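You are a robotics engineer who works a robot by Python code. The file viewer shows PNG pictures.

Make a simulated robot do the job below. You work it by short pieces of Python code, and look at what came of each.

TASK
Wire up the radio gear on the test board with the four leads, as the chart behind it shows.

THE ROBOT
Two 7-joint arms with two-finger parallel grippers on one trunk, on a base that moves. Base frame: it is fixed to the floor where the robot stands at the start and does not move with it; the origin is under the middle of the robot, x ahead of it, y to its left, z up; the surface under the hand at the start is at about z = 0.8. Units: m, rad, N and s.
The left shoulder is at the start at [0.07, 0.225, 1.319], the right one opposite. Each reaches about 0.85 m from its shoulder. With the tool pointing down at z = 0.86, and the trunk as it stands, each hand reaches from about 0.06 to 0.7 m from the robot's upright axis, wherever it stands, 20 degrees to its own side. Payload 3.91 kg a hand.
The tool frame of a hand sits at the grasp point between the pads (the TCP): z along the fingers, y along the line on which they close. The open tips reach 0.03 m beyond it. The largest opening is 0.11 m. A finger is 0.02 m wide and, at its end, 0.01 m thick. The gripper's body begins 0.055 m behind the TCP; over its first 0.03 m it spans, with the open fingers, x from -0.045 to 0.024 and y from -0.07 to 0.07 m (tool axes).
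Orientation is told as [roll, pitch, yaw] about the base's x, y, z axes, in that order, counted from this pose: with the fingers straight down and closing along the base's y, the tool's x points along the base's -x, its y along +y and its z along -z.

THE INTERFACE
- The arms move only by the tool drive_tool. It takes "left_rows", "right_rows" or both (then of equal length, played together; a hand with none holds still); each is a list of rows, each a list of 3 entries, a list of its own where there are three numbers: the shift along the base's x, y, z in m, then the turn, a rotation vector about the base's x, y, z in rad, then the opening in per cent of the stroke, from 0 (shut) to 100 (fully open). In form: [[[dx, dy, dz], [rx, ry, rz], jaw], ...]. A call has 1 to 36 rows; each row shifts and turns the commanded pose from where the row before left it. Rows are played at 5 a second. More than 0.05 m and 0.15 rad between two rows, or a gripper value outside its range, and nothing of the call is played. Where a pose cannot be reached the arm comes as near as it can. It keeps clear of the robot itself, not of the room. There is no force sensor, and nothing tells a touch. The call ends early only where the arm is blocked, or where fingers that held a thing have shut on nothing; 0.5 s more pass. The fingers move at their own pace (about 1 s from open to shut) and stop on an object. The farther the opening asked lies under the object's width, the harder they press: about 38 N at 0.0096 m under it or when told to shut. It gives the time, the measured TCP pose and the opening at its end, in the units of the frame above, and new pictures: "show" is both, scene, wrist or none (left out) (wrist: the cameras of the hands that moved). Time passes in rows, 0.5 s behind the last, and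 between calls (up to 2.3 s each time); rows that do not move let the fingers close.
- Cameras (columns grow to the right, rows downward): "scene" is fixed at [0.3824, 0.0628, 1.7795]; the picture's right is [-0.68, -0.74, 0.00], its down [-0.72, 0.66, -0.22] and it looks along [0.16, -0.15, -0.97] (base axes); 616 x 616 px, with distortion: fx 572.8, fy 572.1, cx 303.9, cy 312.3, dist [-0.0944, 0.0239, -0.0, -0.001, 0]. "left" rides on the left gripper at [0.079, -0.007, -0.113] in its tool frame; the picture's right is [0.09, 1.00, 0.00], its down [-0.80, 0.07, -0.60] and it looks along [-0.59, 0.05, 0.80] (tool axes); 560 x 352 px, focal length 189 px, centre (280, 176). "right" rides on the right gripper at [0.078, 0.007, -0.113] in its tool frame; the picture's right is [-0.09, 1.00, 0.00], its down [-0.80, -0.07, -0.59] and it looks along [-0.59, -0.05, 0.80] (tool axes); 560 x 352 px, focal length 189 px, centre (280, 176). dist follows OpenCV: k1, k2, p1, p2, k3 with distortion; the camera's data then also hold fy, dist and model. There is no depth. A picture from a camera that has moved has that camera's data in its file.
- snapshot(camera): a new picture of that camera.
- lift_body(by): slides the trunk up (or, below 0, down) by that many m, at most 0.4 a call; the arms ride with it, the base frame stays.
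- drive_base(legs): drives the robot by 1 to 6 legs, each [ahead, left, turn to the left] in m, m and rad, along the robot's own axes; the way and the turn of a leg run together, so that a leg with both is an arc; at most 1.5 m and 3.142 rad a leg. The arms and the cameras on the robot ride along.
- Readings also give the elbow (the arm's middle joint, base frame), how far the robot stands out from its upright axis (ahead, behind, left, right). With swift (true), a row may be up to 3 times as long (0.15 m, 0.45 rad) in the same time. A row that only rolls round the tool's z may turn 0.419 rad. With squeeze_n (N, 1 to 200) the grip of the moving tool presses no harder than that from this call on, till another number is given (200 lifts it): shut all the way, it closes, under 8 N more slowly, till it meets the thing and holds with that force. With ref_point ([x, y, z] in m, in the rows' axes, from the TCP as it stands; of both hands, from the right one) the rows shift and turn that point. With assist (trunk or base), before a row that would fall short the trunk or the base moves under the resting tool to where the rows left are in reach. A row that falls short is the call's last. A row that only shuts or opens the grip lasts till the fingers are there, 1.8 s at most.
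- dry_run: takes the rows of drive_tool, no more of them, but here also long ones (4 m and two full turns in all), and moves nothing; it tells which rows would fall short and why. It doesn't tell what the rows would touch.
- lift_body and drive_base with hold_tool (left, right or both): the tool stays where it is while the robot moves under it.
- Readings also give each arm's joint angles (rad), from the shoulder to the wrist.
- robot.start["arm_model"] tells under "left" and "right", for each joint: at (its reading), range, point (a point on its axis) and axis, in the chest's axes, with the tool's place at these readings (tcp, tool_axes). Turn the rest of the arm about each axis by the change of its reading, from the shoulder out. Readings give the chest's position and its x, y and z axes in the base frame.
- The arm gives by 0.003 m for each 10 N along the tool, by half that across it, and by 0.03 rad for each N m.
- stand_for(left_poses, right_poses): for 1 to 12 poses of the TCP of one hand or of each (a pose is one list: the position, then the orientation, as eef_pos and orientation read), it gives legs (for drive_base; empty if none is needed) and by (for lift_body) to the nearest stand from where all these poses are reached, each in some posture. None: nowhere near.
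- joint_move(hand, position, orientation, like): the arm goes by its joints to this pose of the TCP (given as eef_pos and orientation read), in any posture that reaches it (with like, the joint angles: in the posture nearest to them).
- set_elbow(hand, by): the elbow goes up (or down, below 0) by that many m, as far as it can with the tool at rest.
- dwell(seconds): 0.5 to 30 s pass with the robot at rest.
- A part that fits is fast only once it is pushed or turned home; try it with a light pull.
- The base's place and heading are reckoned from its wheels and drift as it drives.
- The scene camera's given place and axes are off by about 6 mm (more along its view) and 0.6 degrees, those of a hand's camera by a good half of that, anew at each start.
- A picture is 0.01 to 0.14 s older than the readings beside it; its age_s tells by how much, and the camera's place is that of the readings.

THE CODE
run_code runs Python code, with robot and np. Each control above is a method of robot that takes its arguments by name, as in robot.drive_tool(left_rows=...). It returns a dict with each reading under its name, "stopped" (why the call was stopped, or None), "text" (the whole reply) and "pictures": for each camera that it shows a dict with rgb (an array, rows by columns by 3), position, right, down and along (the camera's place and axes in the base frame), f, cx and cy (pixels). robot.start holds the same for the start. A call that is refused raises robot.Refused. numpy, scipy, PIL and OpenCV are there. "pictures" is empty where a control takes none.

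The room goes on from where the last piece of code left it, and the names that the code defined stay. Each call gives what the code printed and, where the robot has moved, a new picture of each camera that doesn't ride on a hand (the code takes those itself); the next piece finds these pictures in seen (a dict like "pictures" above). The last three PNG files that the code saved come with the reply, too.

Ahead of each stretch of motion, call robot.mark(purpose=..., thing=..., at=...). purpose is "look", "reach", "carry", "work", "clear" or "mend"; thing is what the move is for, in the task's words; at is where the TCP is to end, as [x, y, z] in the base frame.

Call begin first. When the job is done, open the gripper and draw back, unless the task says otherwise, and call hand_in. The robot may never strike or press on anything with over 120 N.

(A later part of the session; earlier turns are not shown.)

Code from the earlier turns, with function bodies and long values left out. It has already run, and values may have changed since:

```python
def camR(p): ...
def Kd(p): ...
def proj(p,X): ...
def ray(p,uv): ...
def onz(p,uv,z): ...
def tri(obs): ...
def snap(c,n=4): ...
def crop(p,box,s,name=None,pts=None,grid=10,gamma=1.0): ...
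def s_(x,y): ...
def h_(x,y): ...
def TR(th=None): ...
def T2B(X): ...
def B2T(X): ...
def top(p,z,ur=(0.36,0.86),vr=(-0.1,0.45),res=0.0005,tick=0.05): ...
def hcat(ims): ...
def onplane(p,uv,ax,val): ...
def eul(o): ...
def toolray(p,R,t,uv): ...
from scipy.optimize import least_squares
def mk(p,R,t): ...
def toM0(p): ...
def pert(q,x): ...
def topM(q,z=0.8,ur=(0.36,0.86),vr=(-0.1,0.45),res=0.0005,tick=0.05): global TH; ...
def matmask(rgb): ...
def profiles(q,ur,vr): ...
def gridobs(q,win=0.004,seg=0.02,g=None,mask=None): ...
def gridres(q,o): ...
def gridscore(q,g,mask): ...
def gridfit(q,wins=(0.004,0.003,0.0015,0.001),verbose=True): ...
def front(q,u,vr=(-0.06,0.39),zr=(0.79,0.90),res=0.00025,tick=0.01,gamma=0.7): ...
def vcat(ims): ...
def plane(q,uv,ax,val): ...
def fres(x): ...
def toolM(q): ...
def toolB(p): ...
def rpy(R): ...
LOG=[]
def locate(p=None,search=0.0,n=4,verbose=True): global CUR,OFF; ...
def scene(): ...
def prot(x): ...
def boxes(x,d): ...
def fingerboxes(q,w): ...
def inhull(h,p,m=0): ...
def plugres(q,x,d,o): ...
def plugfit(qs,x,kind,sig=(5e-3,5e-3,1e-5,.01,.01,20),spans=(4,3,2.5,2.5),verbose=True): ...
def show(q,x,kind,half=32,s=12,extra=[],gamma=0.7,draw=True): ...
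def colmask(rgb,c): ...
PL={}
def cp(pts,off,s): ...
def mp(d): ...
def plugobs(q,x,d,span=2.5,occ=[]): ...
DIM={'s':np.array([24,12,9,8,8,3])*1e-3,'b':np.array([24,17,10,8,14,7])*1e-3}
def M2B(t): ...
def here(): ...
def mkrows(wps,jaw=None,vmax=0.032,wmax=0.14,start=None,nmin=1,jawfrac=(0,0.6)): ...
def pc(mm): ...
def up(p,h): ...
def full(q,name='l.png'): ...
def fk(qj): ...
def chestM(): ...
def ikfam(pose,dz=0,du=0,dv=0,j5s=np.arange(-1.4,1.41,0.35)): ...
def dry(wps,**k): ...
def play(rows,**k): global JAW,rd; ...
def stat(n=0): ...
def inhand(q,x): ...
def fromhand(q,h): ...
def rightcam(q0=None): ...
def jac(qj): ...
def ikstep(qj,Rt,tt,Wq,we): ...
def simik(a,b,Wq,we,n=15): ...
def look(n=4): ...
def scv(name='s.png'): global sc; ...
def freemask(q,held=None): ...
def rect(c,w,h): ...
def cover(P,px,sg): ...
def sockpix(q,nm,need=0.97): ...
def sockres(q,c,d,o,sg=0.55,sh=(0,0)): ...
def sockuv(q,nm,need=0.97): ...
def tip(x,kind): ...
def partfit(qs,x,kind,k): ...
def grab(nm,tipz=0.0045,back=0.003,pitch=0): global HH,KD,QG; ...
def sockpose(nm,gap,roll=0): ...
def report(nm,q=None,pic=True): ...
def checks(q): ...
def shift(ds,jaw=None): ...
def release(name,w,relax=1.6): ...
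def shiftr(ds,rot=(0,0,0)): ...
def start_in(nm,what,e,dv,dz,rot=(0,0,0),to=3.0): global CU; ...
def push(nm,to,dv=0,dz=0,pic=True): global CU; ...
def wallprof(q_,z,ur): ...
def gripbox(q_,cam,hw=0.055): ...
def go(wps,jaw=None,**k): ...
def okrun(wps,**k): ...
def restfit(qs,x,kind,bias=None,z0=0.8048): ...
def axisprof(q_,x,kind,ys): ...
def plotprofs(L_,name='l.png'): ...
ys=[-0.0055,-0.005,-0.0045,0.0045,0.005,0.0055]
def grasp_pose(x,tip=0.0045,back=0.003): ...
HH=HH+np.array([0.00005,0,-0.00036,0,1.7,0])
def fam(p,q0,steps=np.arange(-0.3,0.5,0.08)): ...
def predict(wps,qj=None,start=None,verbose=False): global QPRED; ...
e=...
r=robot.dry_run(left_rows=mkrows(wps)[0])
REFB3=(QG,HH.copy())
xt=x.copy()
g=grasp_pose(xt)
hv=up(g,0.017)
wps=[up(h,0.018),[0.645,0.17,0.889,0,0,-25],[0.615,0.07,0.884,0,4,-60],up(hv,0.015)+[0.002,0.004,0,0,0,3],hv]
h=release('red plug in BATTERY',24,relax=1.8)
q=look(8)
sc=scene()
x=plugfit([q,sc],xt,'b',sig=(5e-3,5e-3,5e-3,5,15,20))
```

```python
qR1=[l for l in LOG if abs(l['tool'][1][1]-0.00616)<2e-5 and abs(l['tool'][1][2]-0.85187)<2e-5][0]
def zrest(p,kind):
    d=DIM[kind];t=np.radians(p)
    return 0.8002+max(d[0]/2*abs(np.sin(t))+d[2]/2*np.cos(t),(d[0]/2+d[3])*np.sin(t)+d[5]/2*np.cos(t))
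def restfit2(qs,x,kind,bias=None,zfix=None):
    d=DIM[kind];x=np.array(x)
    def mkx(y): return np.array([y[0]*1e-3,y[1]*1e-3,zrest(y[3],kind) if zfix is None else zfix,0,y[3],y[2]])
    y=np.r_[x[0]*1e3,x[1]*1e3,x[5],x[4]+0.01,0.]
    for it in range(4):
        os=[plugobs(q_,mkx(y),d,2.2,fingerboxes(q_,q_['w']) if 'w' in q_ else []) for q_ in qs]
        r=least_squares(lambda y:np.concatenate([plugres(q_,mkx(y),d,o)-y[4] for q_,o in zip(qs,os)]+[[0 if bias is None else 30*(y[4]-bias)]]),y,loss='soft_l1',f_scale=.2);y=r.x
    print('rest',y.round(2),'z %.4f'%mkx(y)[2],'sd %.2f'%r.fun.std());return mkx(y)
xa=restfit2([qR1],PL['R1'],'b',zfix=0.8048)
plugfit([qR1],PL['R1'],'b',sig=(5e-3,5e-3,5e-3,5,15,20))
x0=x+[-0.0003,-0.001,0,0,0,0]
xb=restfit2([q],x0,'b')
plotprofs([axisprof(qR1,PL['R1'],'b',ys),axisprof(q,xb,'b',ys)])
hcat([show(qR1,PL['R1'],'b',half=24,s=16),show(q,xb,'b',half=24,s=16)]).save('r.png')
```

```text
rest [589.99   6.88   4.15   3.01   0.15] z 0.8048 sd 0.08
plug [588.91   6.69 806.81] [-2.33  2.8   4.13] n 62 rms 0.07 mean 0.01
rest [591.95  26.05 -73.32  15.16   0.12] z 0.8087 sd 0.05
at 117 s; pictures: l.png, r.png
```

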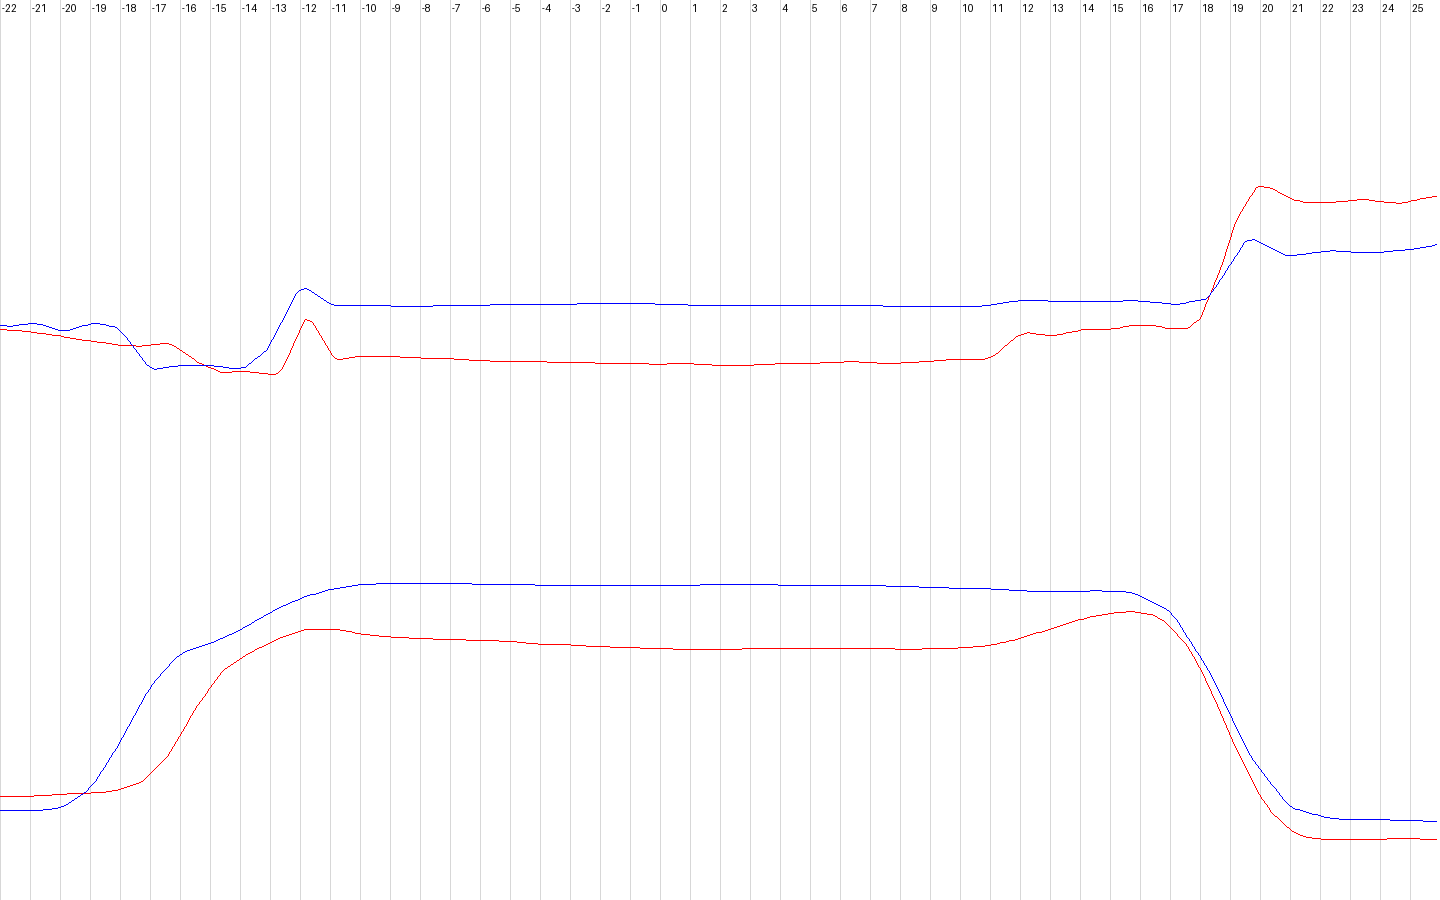

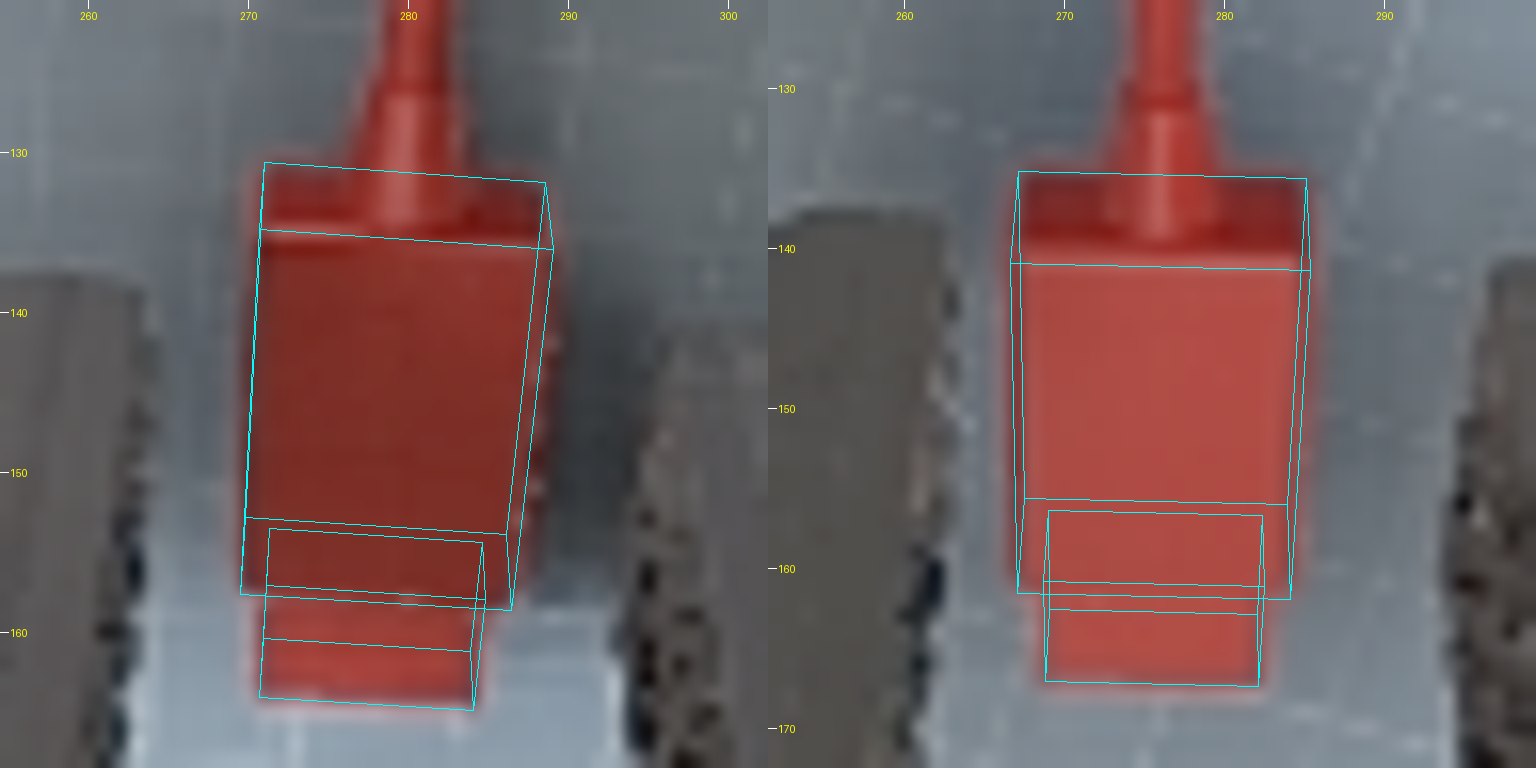

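```python
x=xb.copy();x[4]=14.3;x[2]=zrest(14.3,'b')
x=plugfit([q],x,'b');PL['R2']=x
g=grasp_pose(x,tip=0.005);print(g)
okrun([g])
grab('R2',tipz=0.005)
qr,Hr=REFB3
plotprofs([axisprof(qr,fromhand(qr,Hr),'b',ys),axisprof(QG,fromhand(QG,HH),'b',ys)])
```

```text
plug [591.98  26.01 808.4 ] [ -0.    14.3  -73.31] n 64 rms 0.13 mean 0.11
[  0.5933   0.0218   0.8375   0.      14.2999 -73.313 ]
pred [ 0.36  0.01 -0.51  1.08 -0.23 -1.56 -0.59] j2 min 0.011 elbow vmax 0.143 j5pt vmax 0.050 |j5| max 0.31 j6 min -1.56 max dq 0.05
rows 4 t 118.4 M~ [591.8  20.7 836.8] w 0.0158 elbow [0.292 0.142 1.104] j5pt [0.544 0.024 1.04 ] q [0.333, 0.019, -0.51, 1.124, -0.232, -1.574, -0.583] chest 1.3785
tool M [593.63  21.08 838.06] rpy [ -0.14  14.01 -73.36] | read rpy [ -0.09  13.93 -73.22] OFF [ -3.19 -10.9    3.44]
expected in hand [  2.14  -0.1  -30.04] [0.13 0.29 0.04]
plug [592.3   25.66 808.4 ] [ -0.14  14.3  -73.35] n 51 rms 0.11 mean 0.01
in hand [  2.55   0.1  -29.93] [-0.    0.29  0.  ] tip [ 22.3    0.1  -30.03]
at 118 s; pictures: scene, r.png, l.png
```

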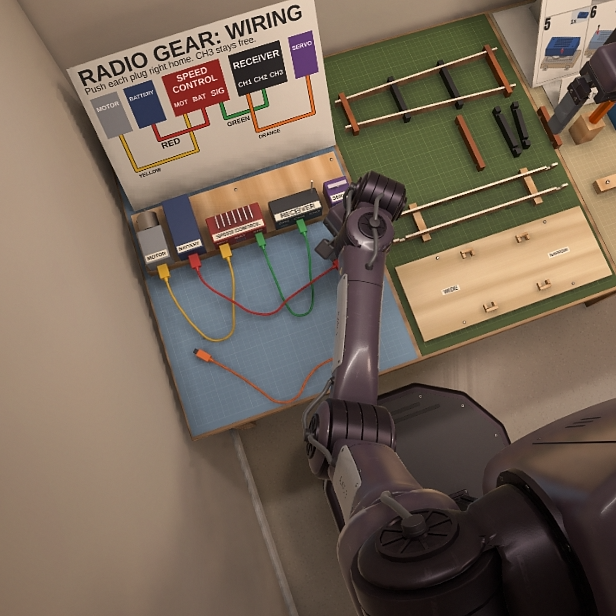

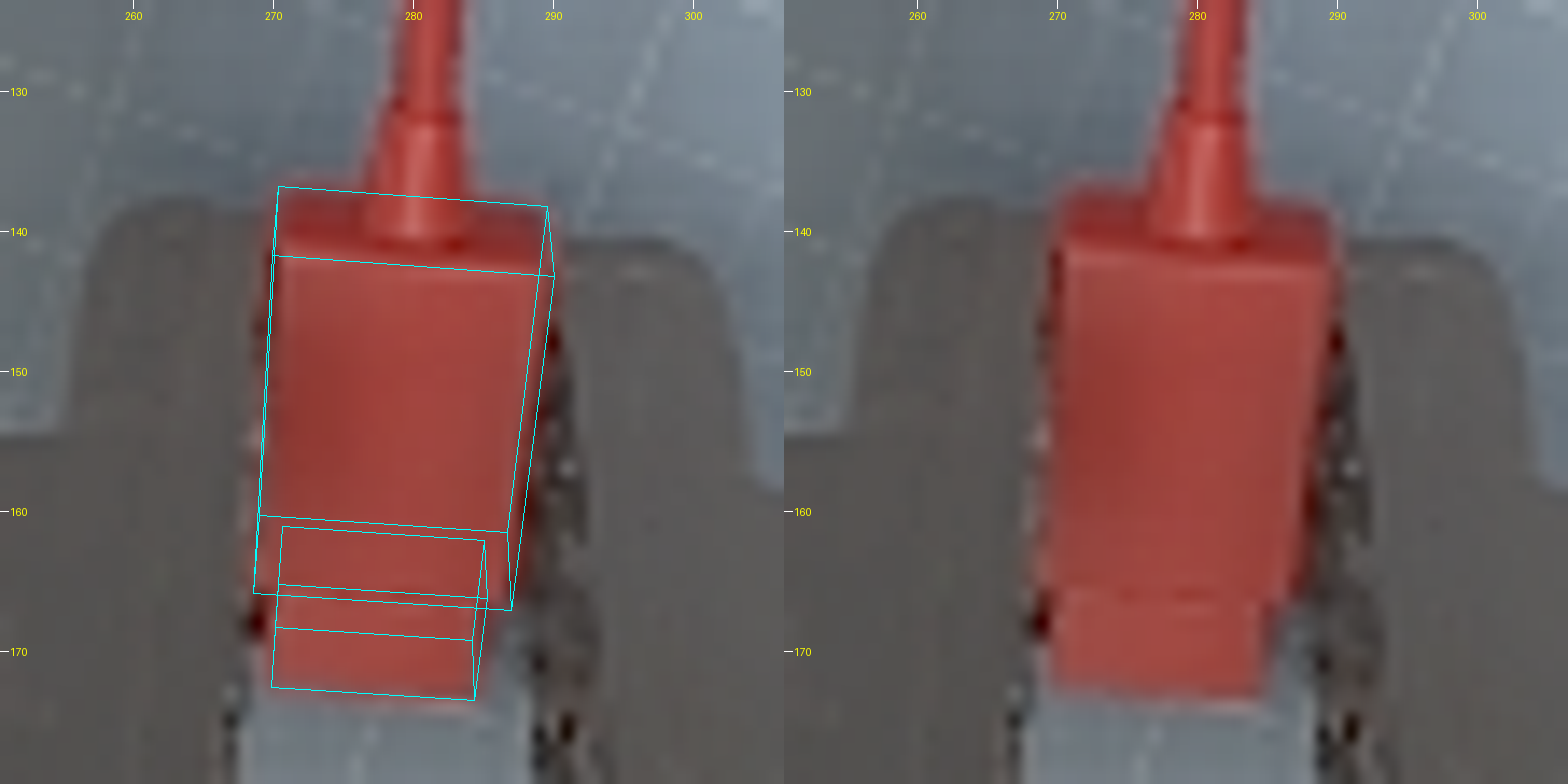

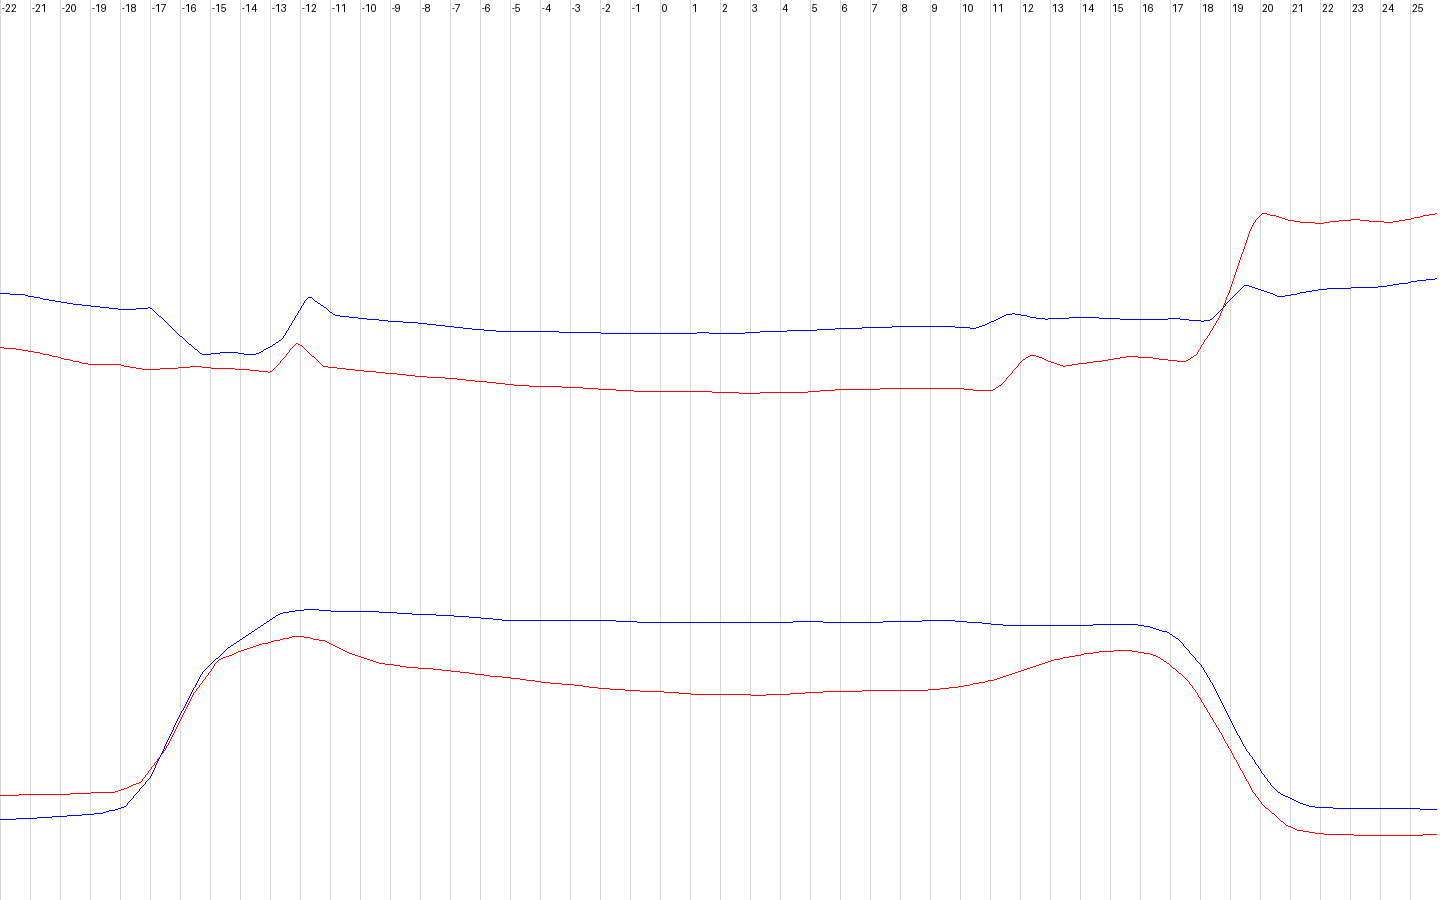

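```python
qB=[l for l in LOG if abs(l['tool'][1][1]-0.26865)<2e-5 and abs(l['tool'][1][2]-0.87346)<2e-5][0]
pre=sockpose('BAT',0.004);print(pre)
wps=[[0.596,0.03,0.862,0,10,-67],[0.612,0.07,0.888,0,1,-42],[0.632,0.14,0.895,0,-1,-15],[0.642,0.180,0.892,0,-0.5,-0.5],pre+[-0.005,0,0.003,0,0,0],pre]
okrun(wps,vmax=0.027);print(mkrows(wps,vmax=0.027)[1].round(4)[-6:])
robot.mark(purpose='carry',thing='red plug to BAT',at=M2B(pre))
go(wps,vmax=0.027)
q=look(8);e=report('BAT');checks(q);full(q)
plotprofs([axisprof(qB,fromhand(qB,Hr),'b',ys),axisprof(q,fromhand(q,HH),'b',ys)],name='s.png')
```

```text
[ 0.6534  0.181   0.8728  0.001  -0.2879 -0.004 ]
pred [ 0.34  0.01  0.06  1.16  0.14 -1.5  -0.2 ] j2 min -0.029 elbow vmax 0.150 j5pt vmax 0.166 |j5| max 0.23 j6 min -1.62 max dq 0.06
[[  0.626    0.1176   0.8942   0.      -0.7708 -23.1   ]
 [  0.6316   0.1385   0.895    0.      -0.9891 -15.5365]
 [  0.6358   0.1594   0.8945   0.      -0.8693  -7.9703]
 [  0.6422   0.1796   0.8907   0.0001  -0.492   -0.6253]
 [  0.6491   0.181    0.8769   0.0009  -0.3041  -0.0334]
 [  0.6534   0.181    0.8728   0.001   -0.2879  -0.004 ]]
pred [ 0.34  0.01  0.06  1.16  0.14 -1.5  -0.2 ] j2 min -0.029 elbow vmax 0.150 j5pt vmax 0.166 |j5| max 0.23 j6 min -1.62 max dq 0.06
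rows 13 t 121.4 M~ [652.  182.5 873.1] w 0.0158 elbow [0.289 0.152 1.102] j5pt [0.573 0.169 1.068] q [0.314, 0.014, 0.054, 1.208, 0.129, -1.513, -0.194] chest 1.3774
tool M [651.81 182.15 872.57] rpy [ 0.21 -0.17 -0.33] | read rpy [ 0.26 -0.39 -0.24] OFF [ -2.48 -11.95   3.3 ]
tip-socket mm [-5.62  1.08 -0.31] plug rpy [ 0.21  0.12 -0.32]
   MOTOR [ 2.02 -0.38]   BATTERY [ 1.36 -0.17]   CH1 [-0.03 -0.19]   CH2 [-0.91  1.78]   SERVO [-0.13 -0.19]
at 121 s; pictures: scene, r.png, l.png, s.png
```

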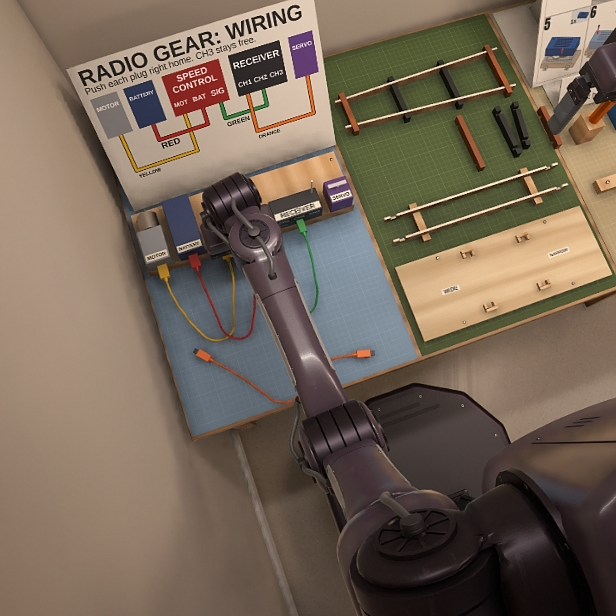

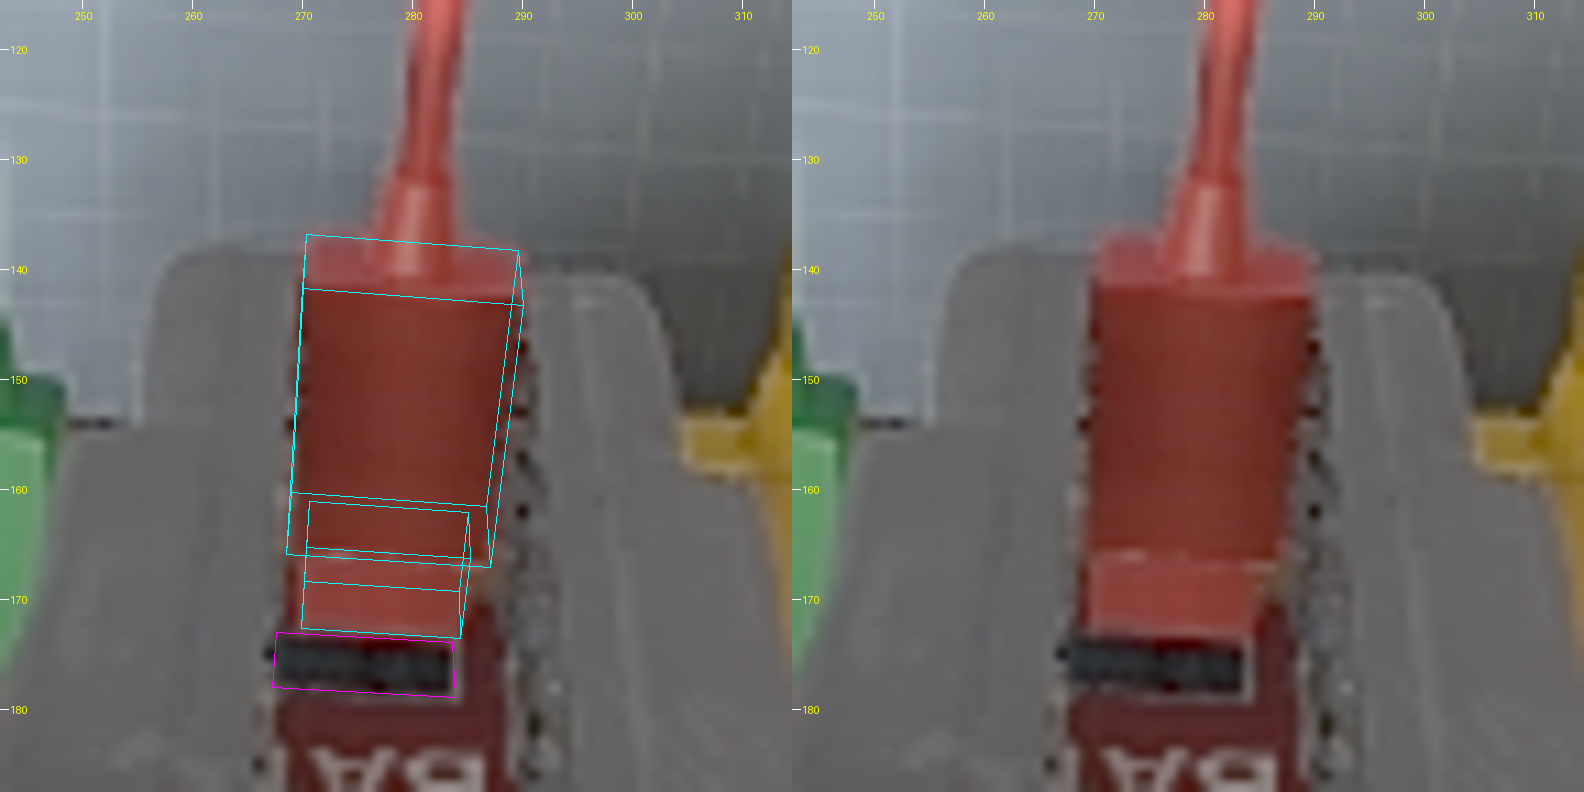

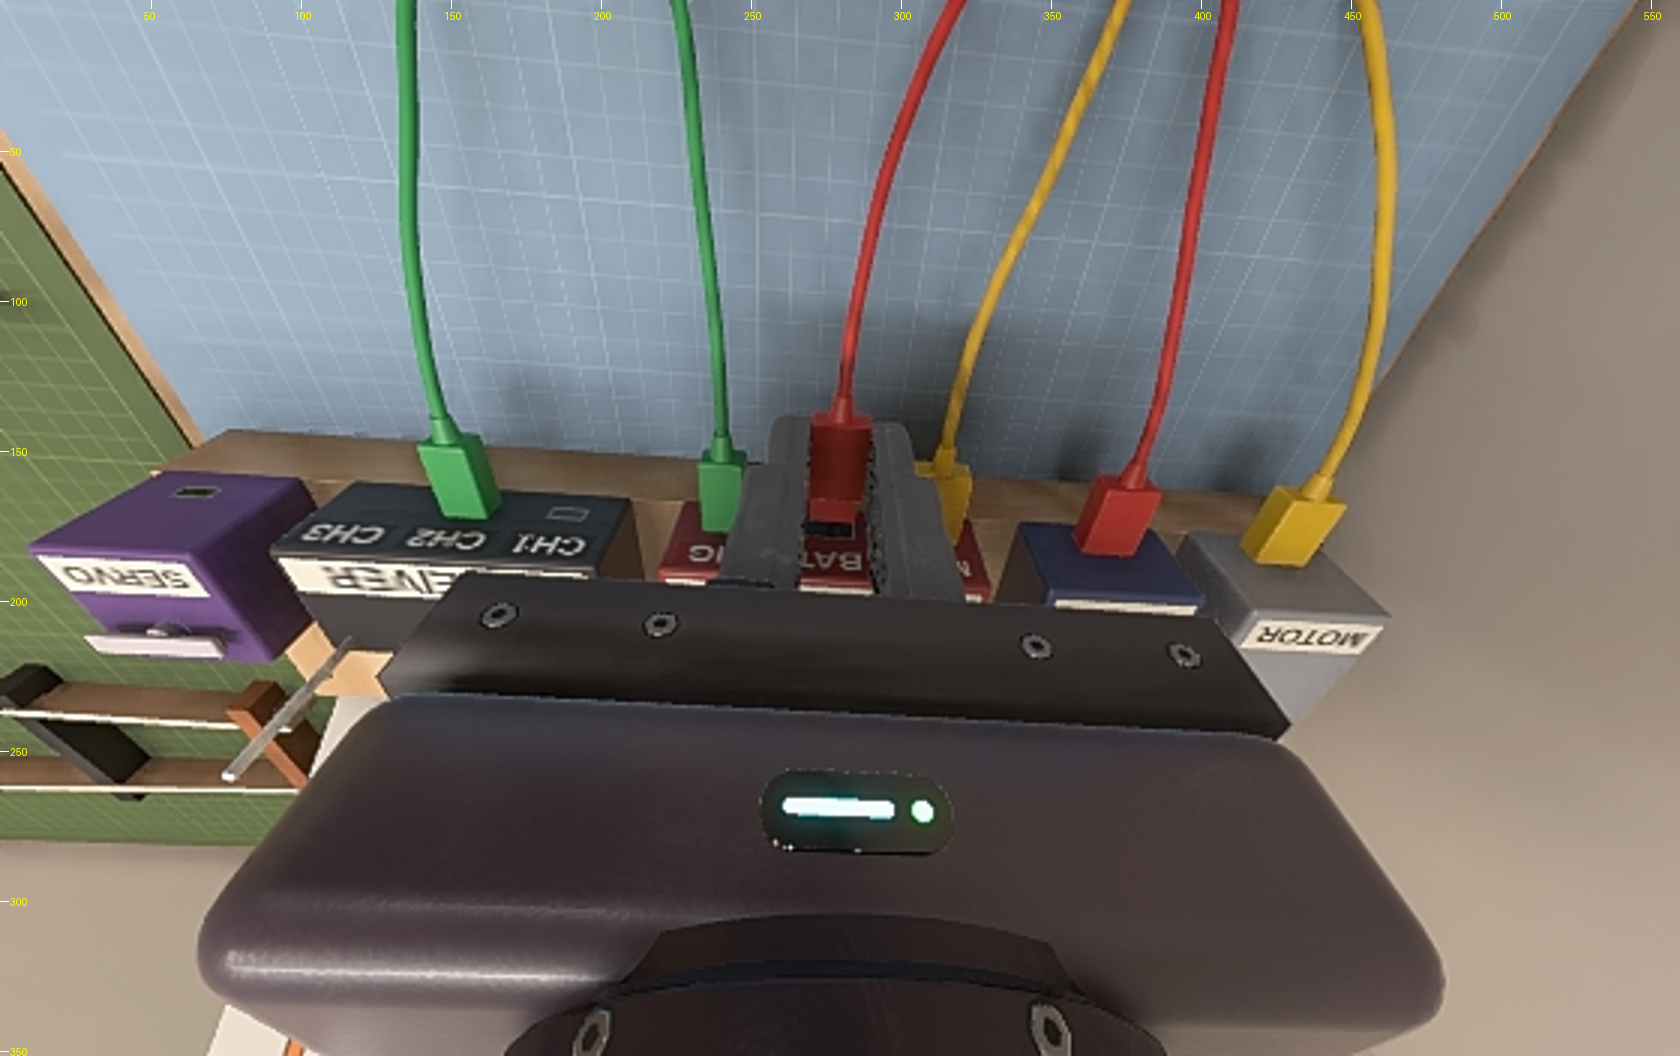

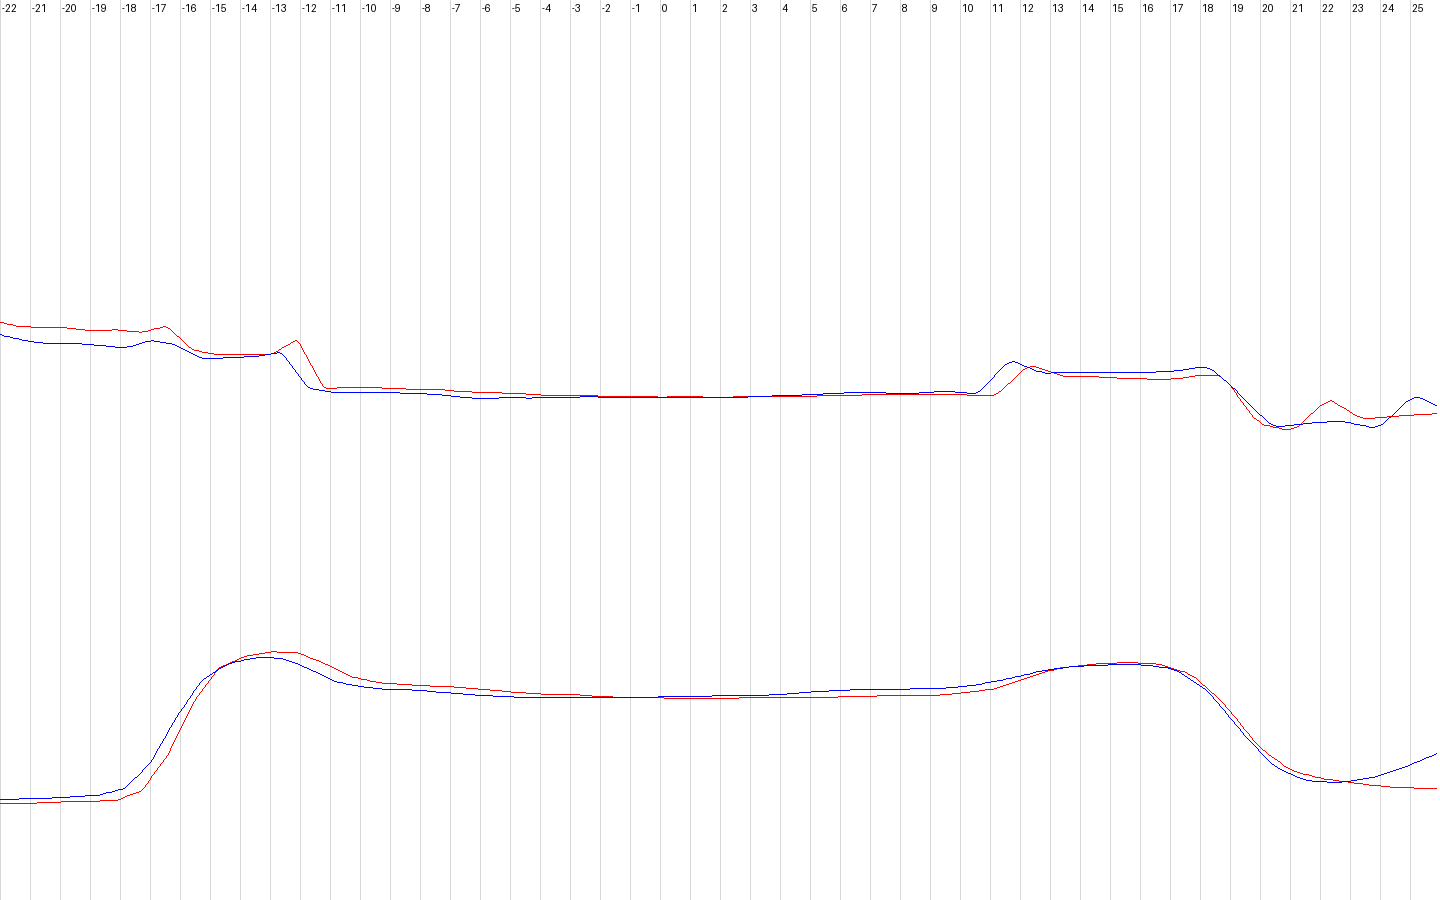

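```python
HH[0]-=0.00025
e=report('BAT',pic=False)
e=start_in('BAT','red plug into BAT',e,-1.0,0.45,rot=(0,0,0.25))
```

```text
tip-socket mm [-5.87  1.09 -0.31] plug rpy [ 0.21  0.12 -0.32]
rows 5 t 122.6 M~ [659.7 179.3 872.9] w 0.0158 elbow [0.3   0.15  1.107] j5pt [0.583 0.165 1.069] q [0.353, 0.014, 0.047, 1.155, 0.134, -1.508, -0.182] chest 1.3778
tool M [659.18 180.2  873.09] rpy [0.24 0.24 0.21] | read rpy [0.38 0.08 0.37] OFF [ -3.02 -11.76   2.65]
tip-socket mm [ 1.28 -0.64  0.04] plug rpy [0.24 0.53 0.21]
at 123 s; pictures: scene, r.png
```

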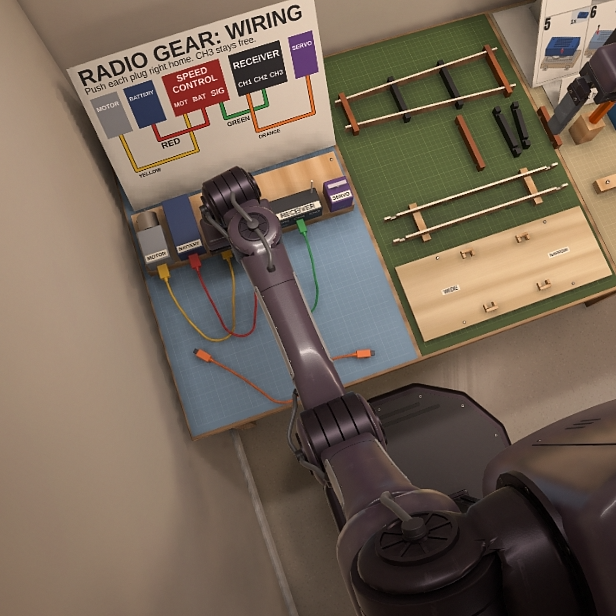

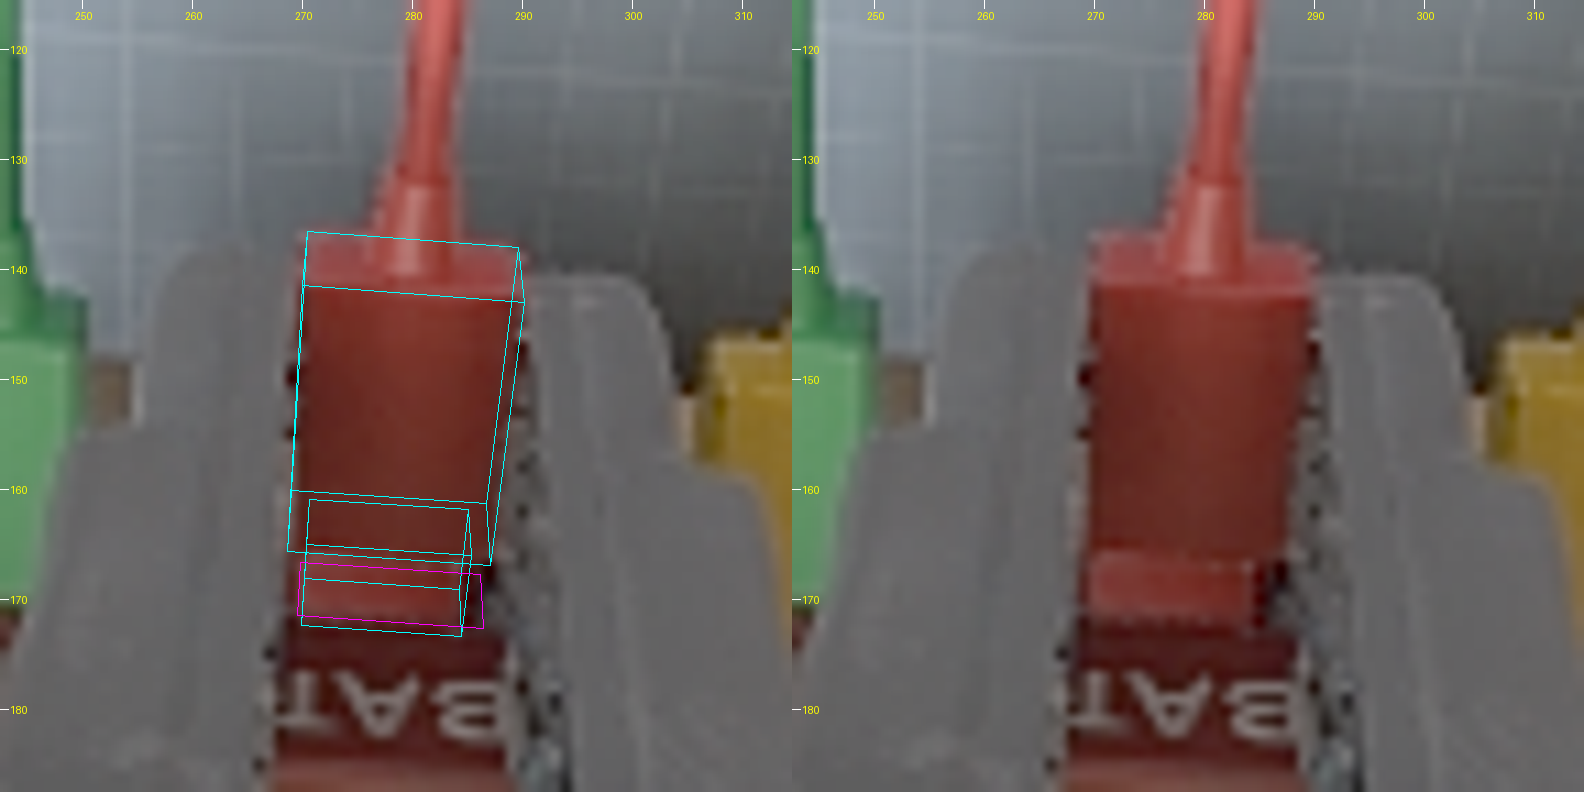

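```python
shift([[0.5,0.85,-0.3]]+[[13.7/7,0,0]]*7);CU=17.2
q=look(6);e=report('BAT')
```

```text
rows 8 t 124.3 M~ [665.9 181.1 872.1] w 0.0158 elbow [0.31  0.151 1.115] j5pt [0.592 0.166 1.071] q [0.407, 0.017, 0.045, 1.077, 0.133, -1.503, -0.176] chest 1.3786
tool M [666.01 180.72 873.46] rpy [0.29 1.13 0.41] | read rpy [0.43 0.99 0.57] OFF [ -2.74 -12.39   4.15]
tip-socket mm [ 7.63 -0.02  0.09] plug rpy [0.29 1.42 0.41]
at 124 s; pictures: scene, r.png
```

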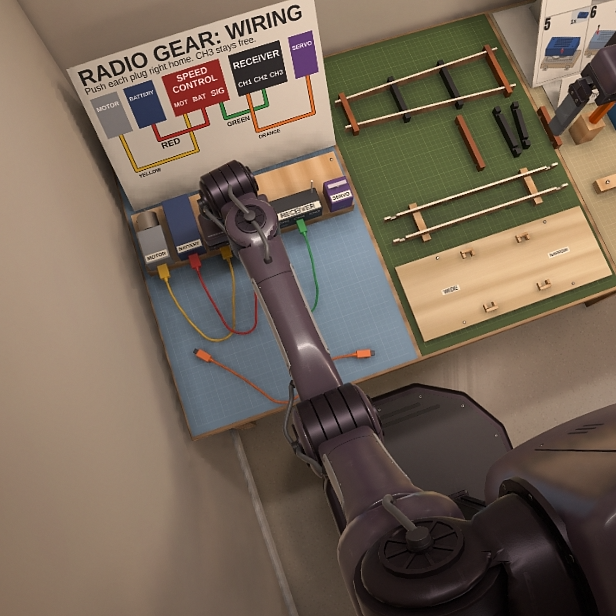

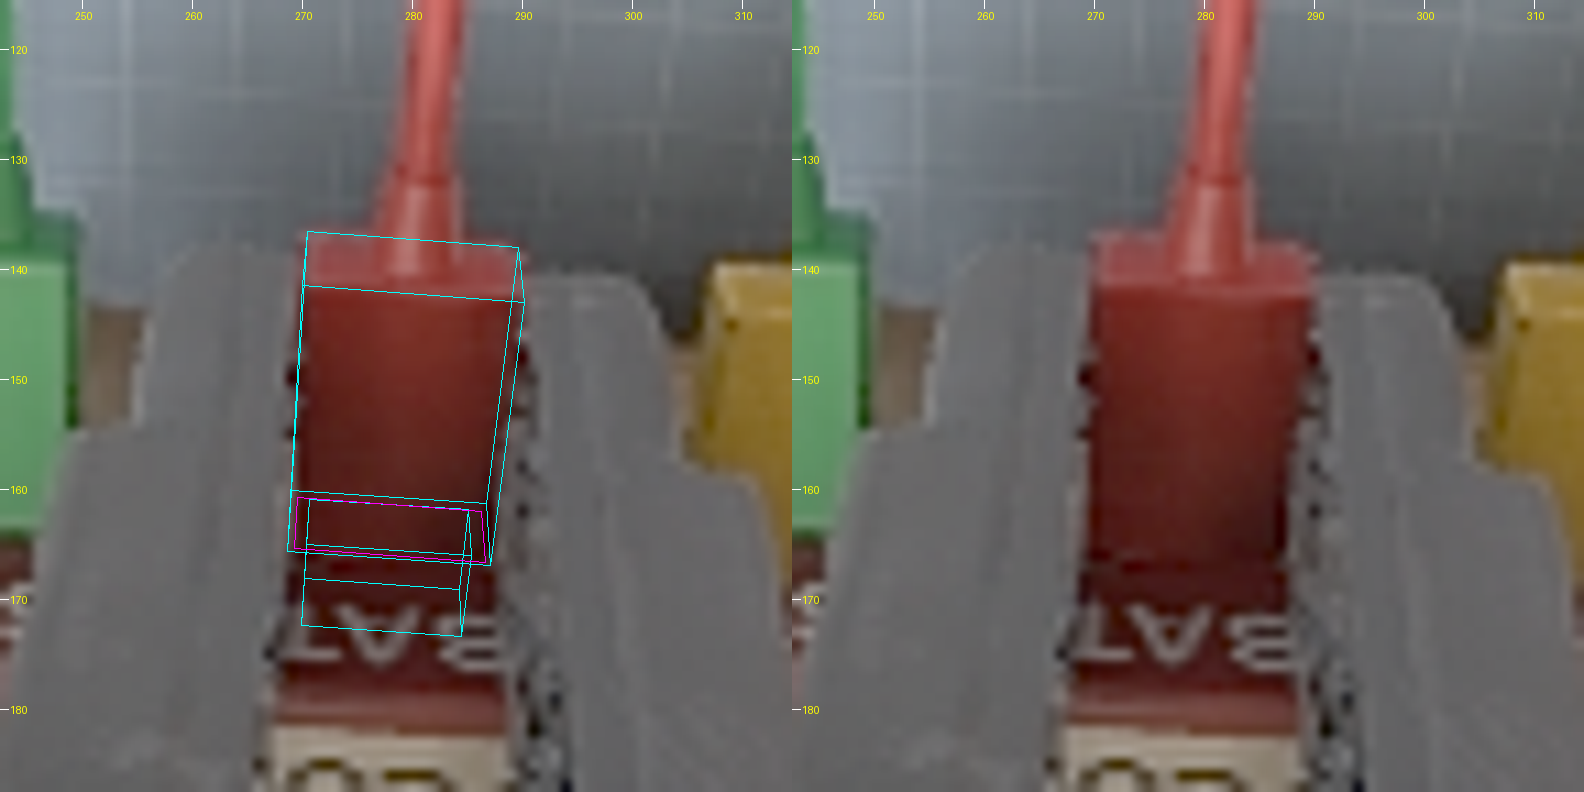

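```python
e=push('BAT',19.0)
```

```text
rows 2 t 125.0 M~ [666.5 180.5 873.7] w 0.0158 elbow [0.312 0.151 1.119] j5pt [0.594 0.166 1.074] q [0.421, 0.019, 0.044, 1.058, 0.133, -1.506, -0.176] chest 1.3787
tool M [666.37 180.69 873.62] rpy [0.3  1.67 0.42] | read rpy [0.44 1.54 0.61] OFF [ -2.95 -11.9    4.63]
tip-socket mm [ 7.7  -0.05  0.04] plug rpy [0.29 1.96 0.43]
at 125 s; pictures: scene, r.png
```

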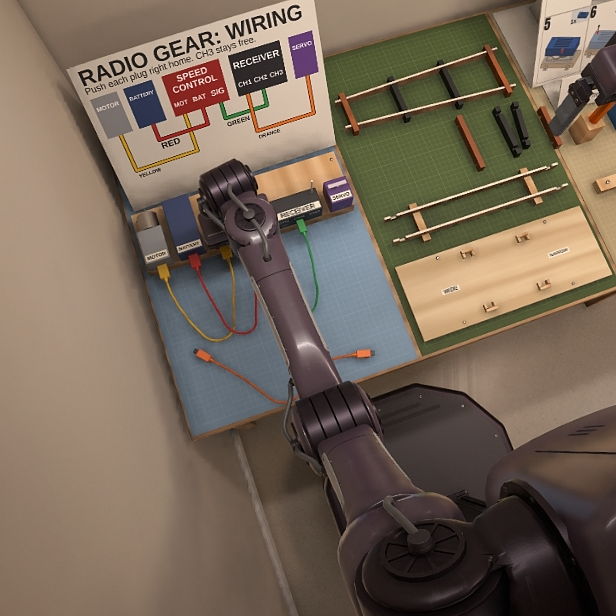

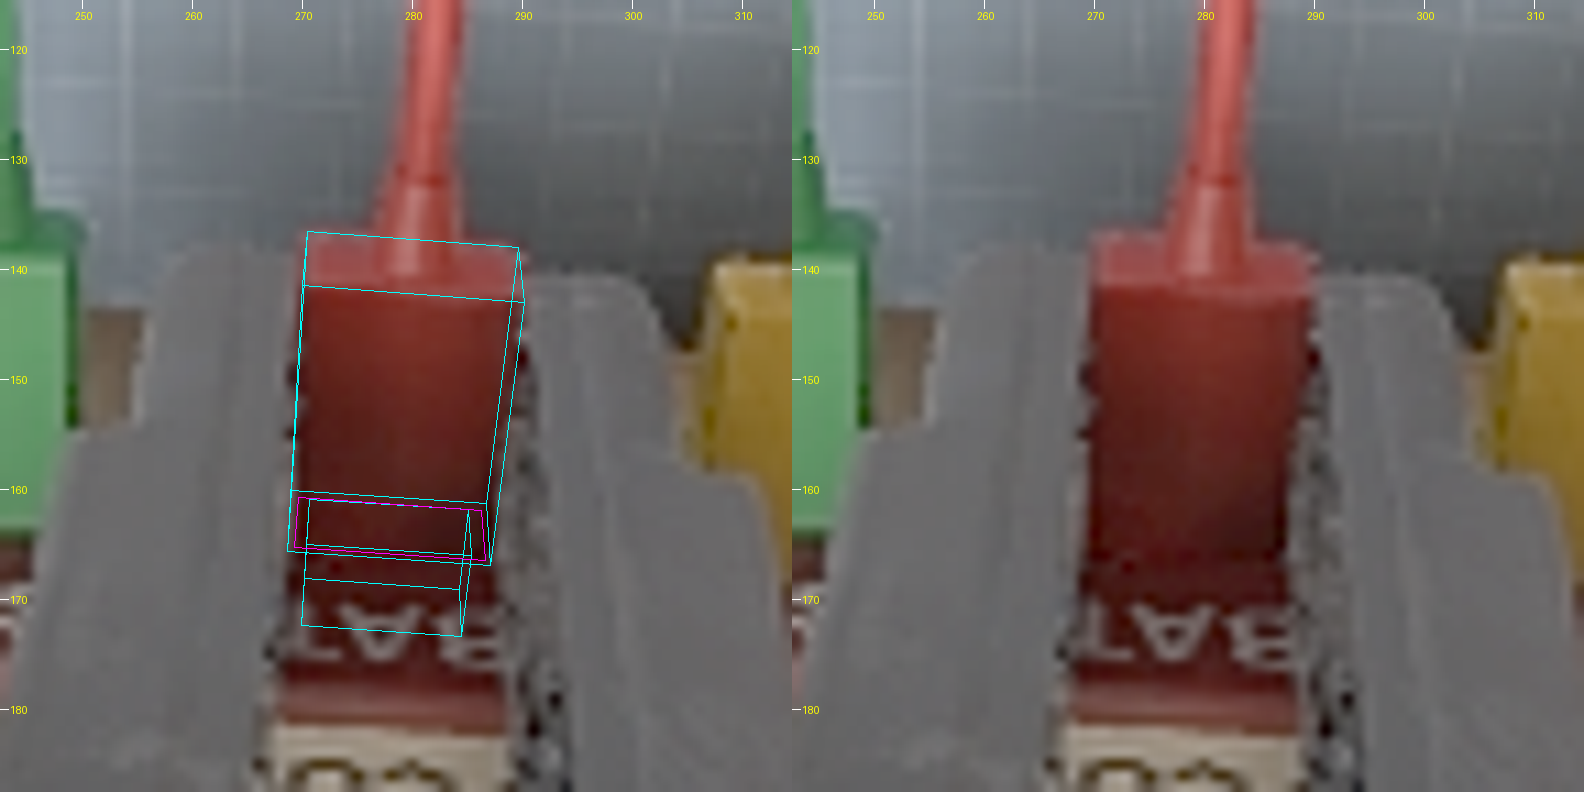

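```python
e=push('BAT',5.9)
scv()
for n,x0 in [('O1',[0.512,0.3075,0.8048,0,0,39]),('O2',[0.424,0.043,0.8048,0,0,-101])]:
    PL[n]=plugfit([sc],x0,'s')
```

```text
rows 6 t 126.3 M~ [666.  180.1 874.1] w 0.0158 elbow [0.304 0.151 1.111] j5pt [0.586 0.166 1.071] q [0.368, 0.016, 0.047, 1.134, 0.133, -1.499, -0.18] chest 1.3785
tool M [665.33 180.68 873.18] rpy [0.34 0.07 0.29] | read rpy [ 0.5  -0.18  0.5 ] OFF [ -2.74 -10.87   4.16]
tip-socket mm [ 7.52 -0.07  0.21] plug rpy [0.34 0.36 0.3 ]
plug [512.64 307.44 804.8 ] [ 0.    0.   42.33] n 27 rms 0.16 mean 0.10
plug [424.49  43.69 804.8 ] [   0.    -0.  -103.8] n 27 rms 0.23 mean 0.03
at 126 s; pictures: scene, r.png, s.png
```

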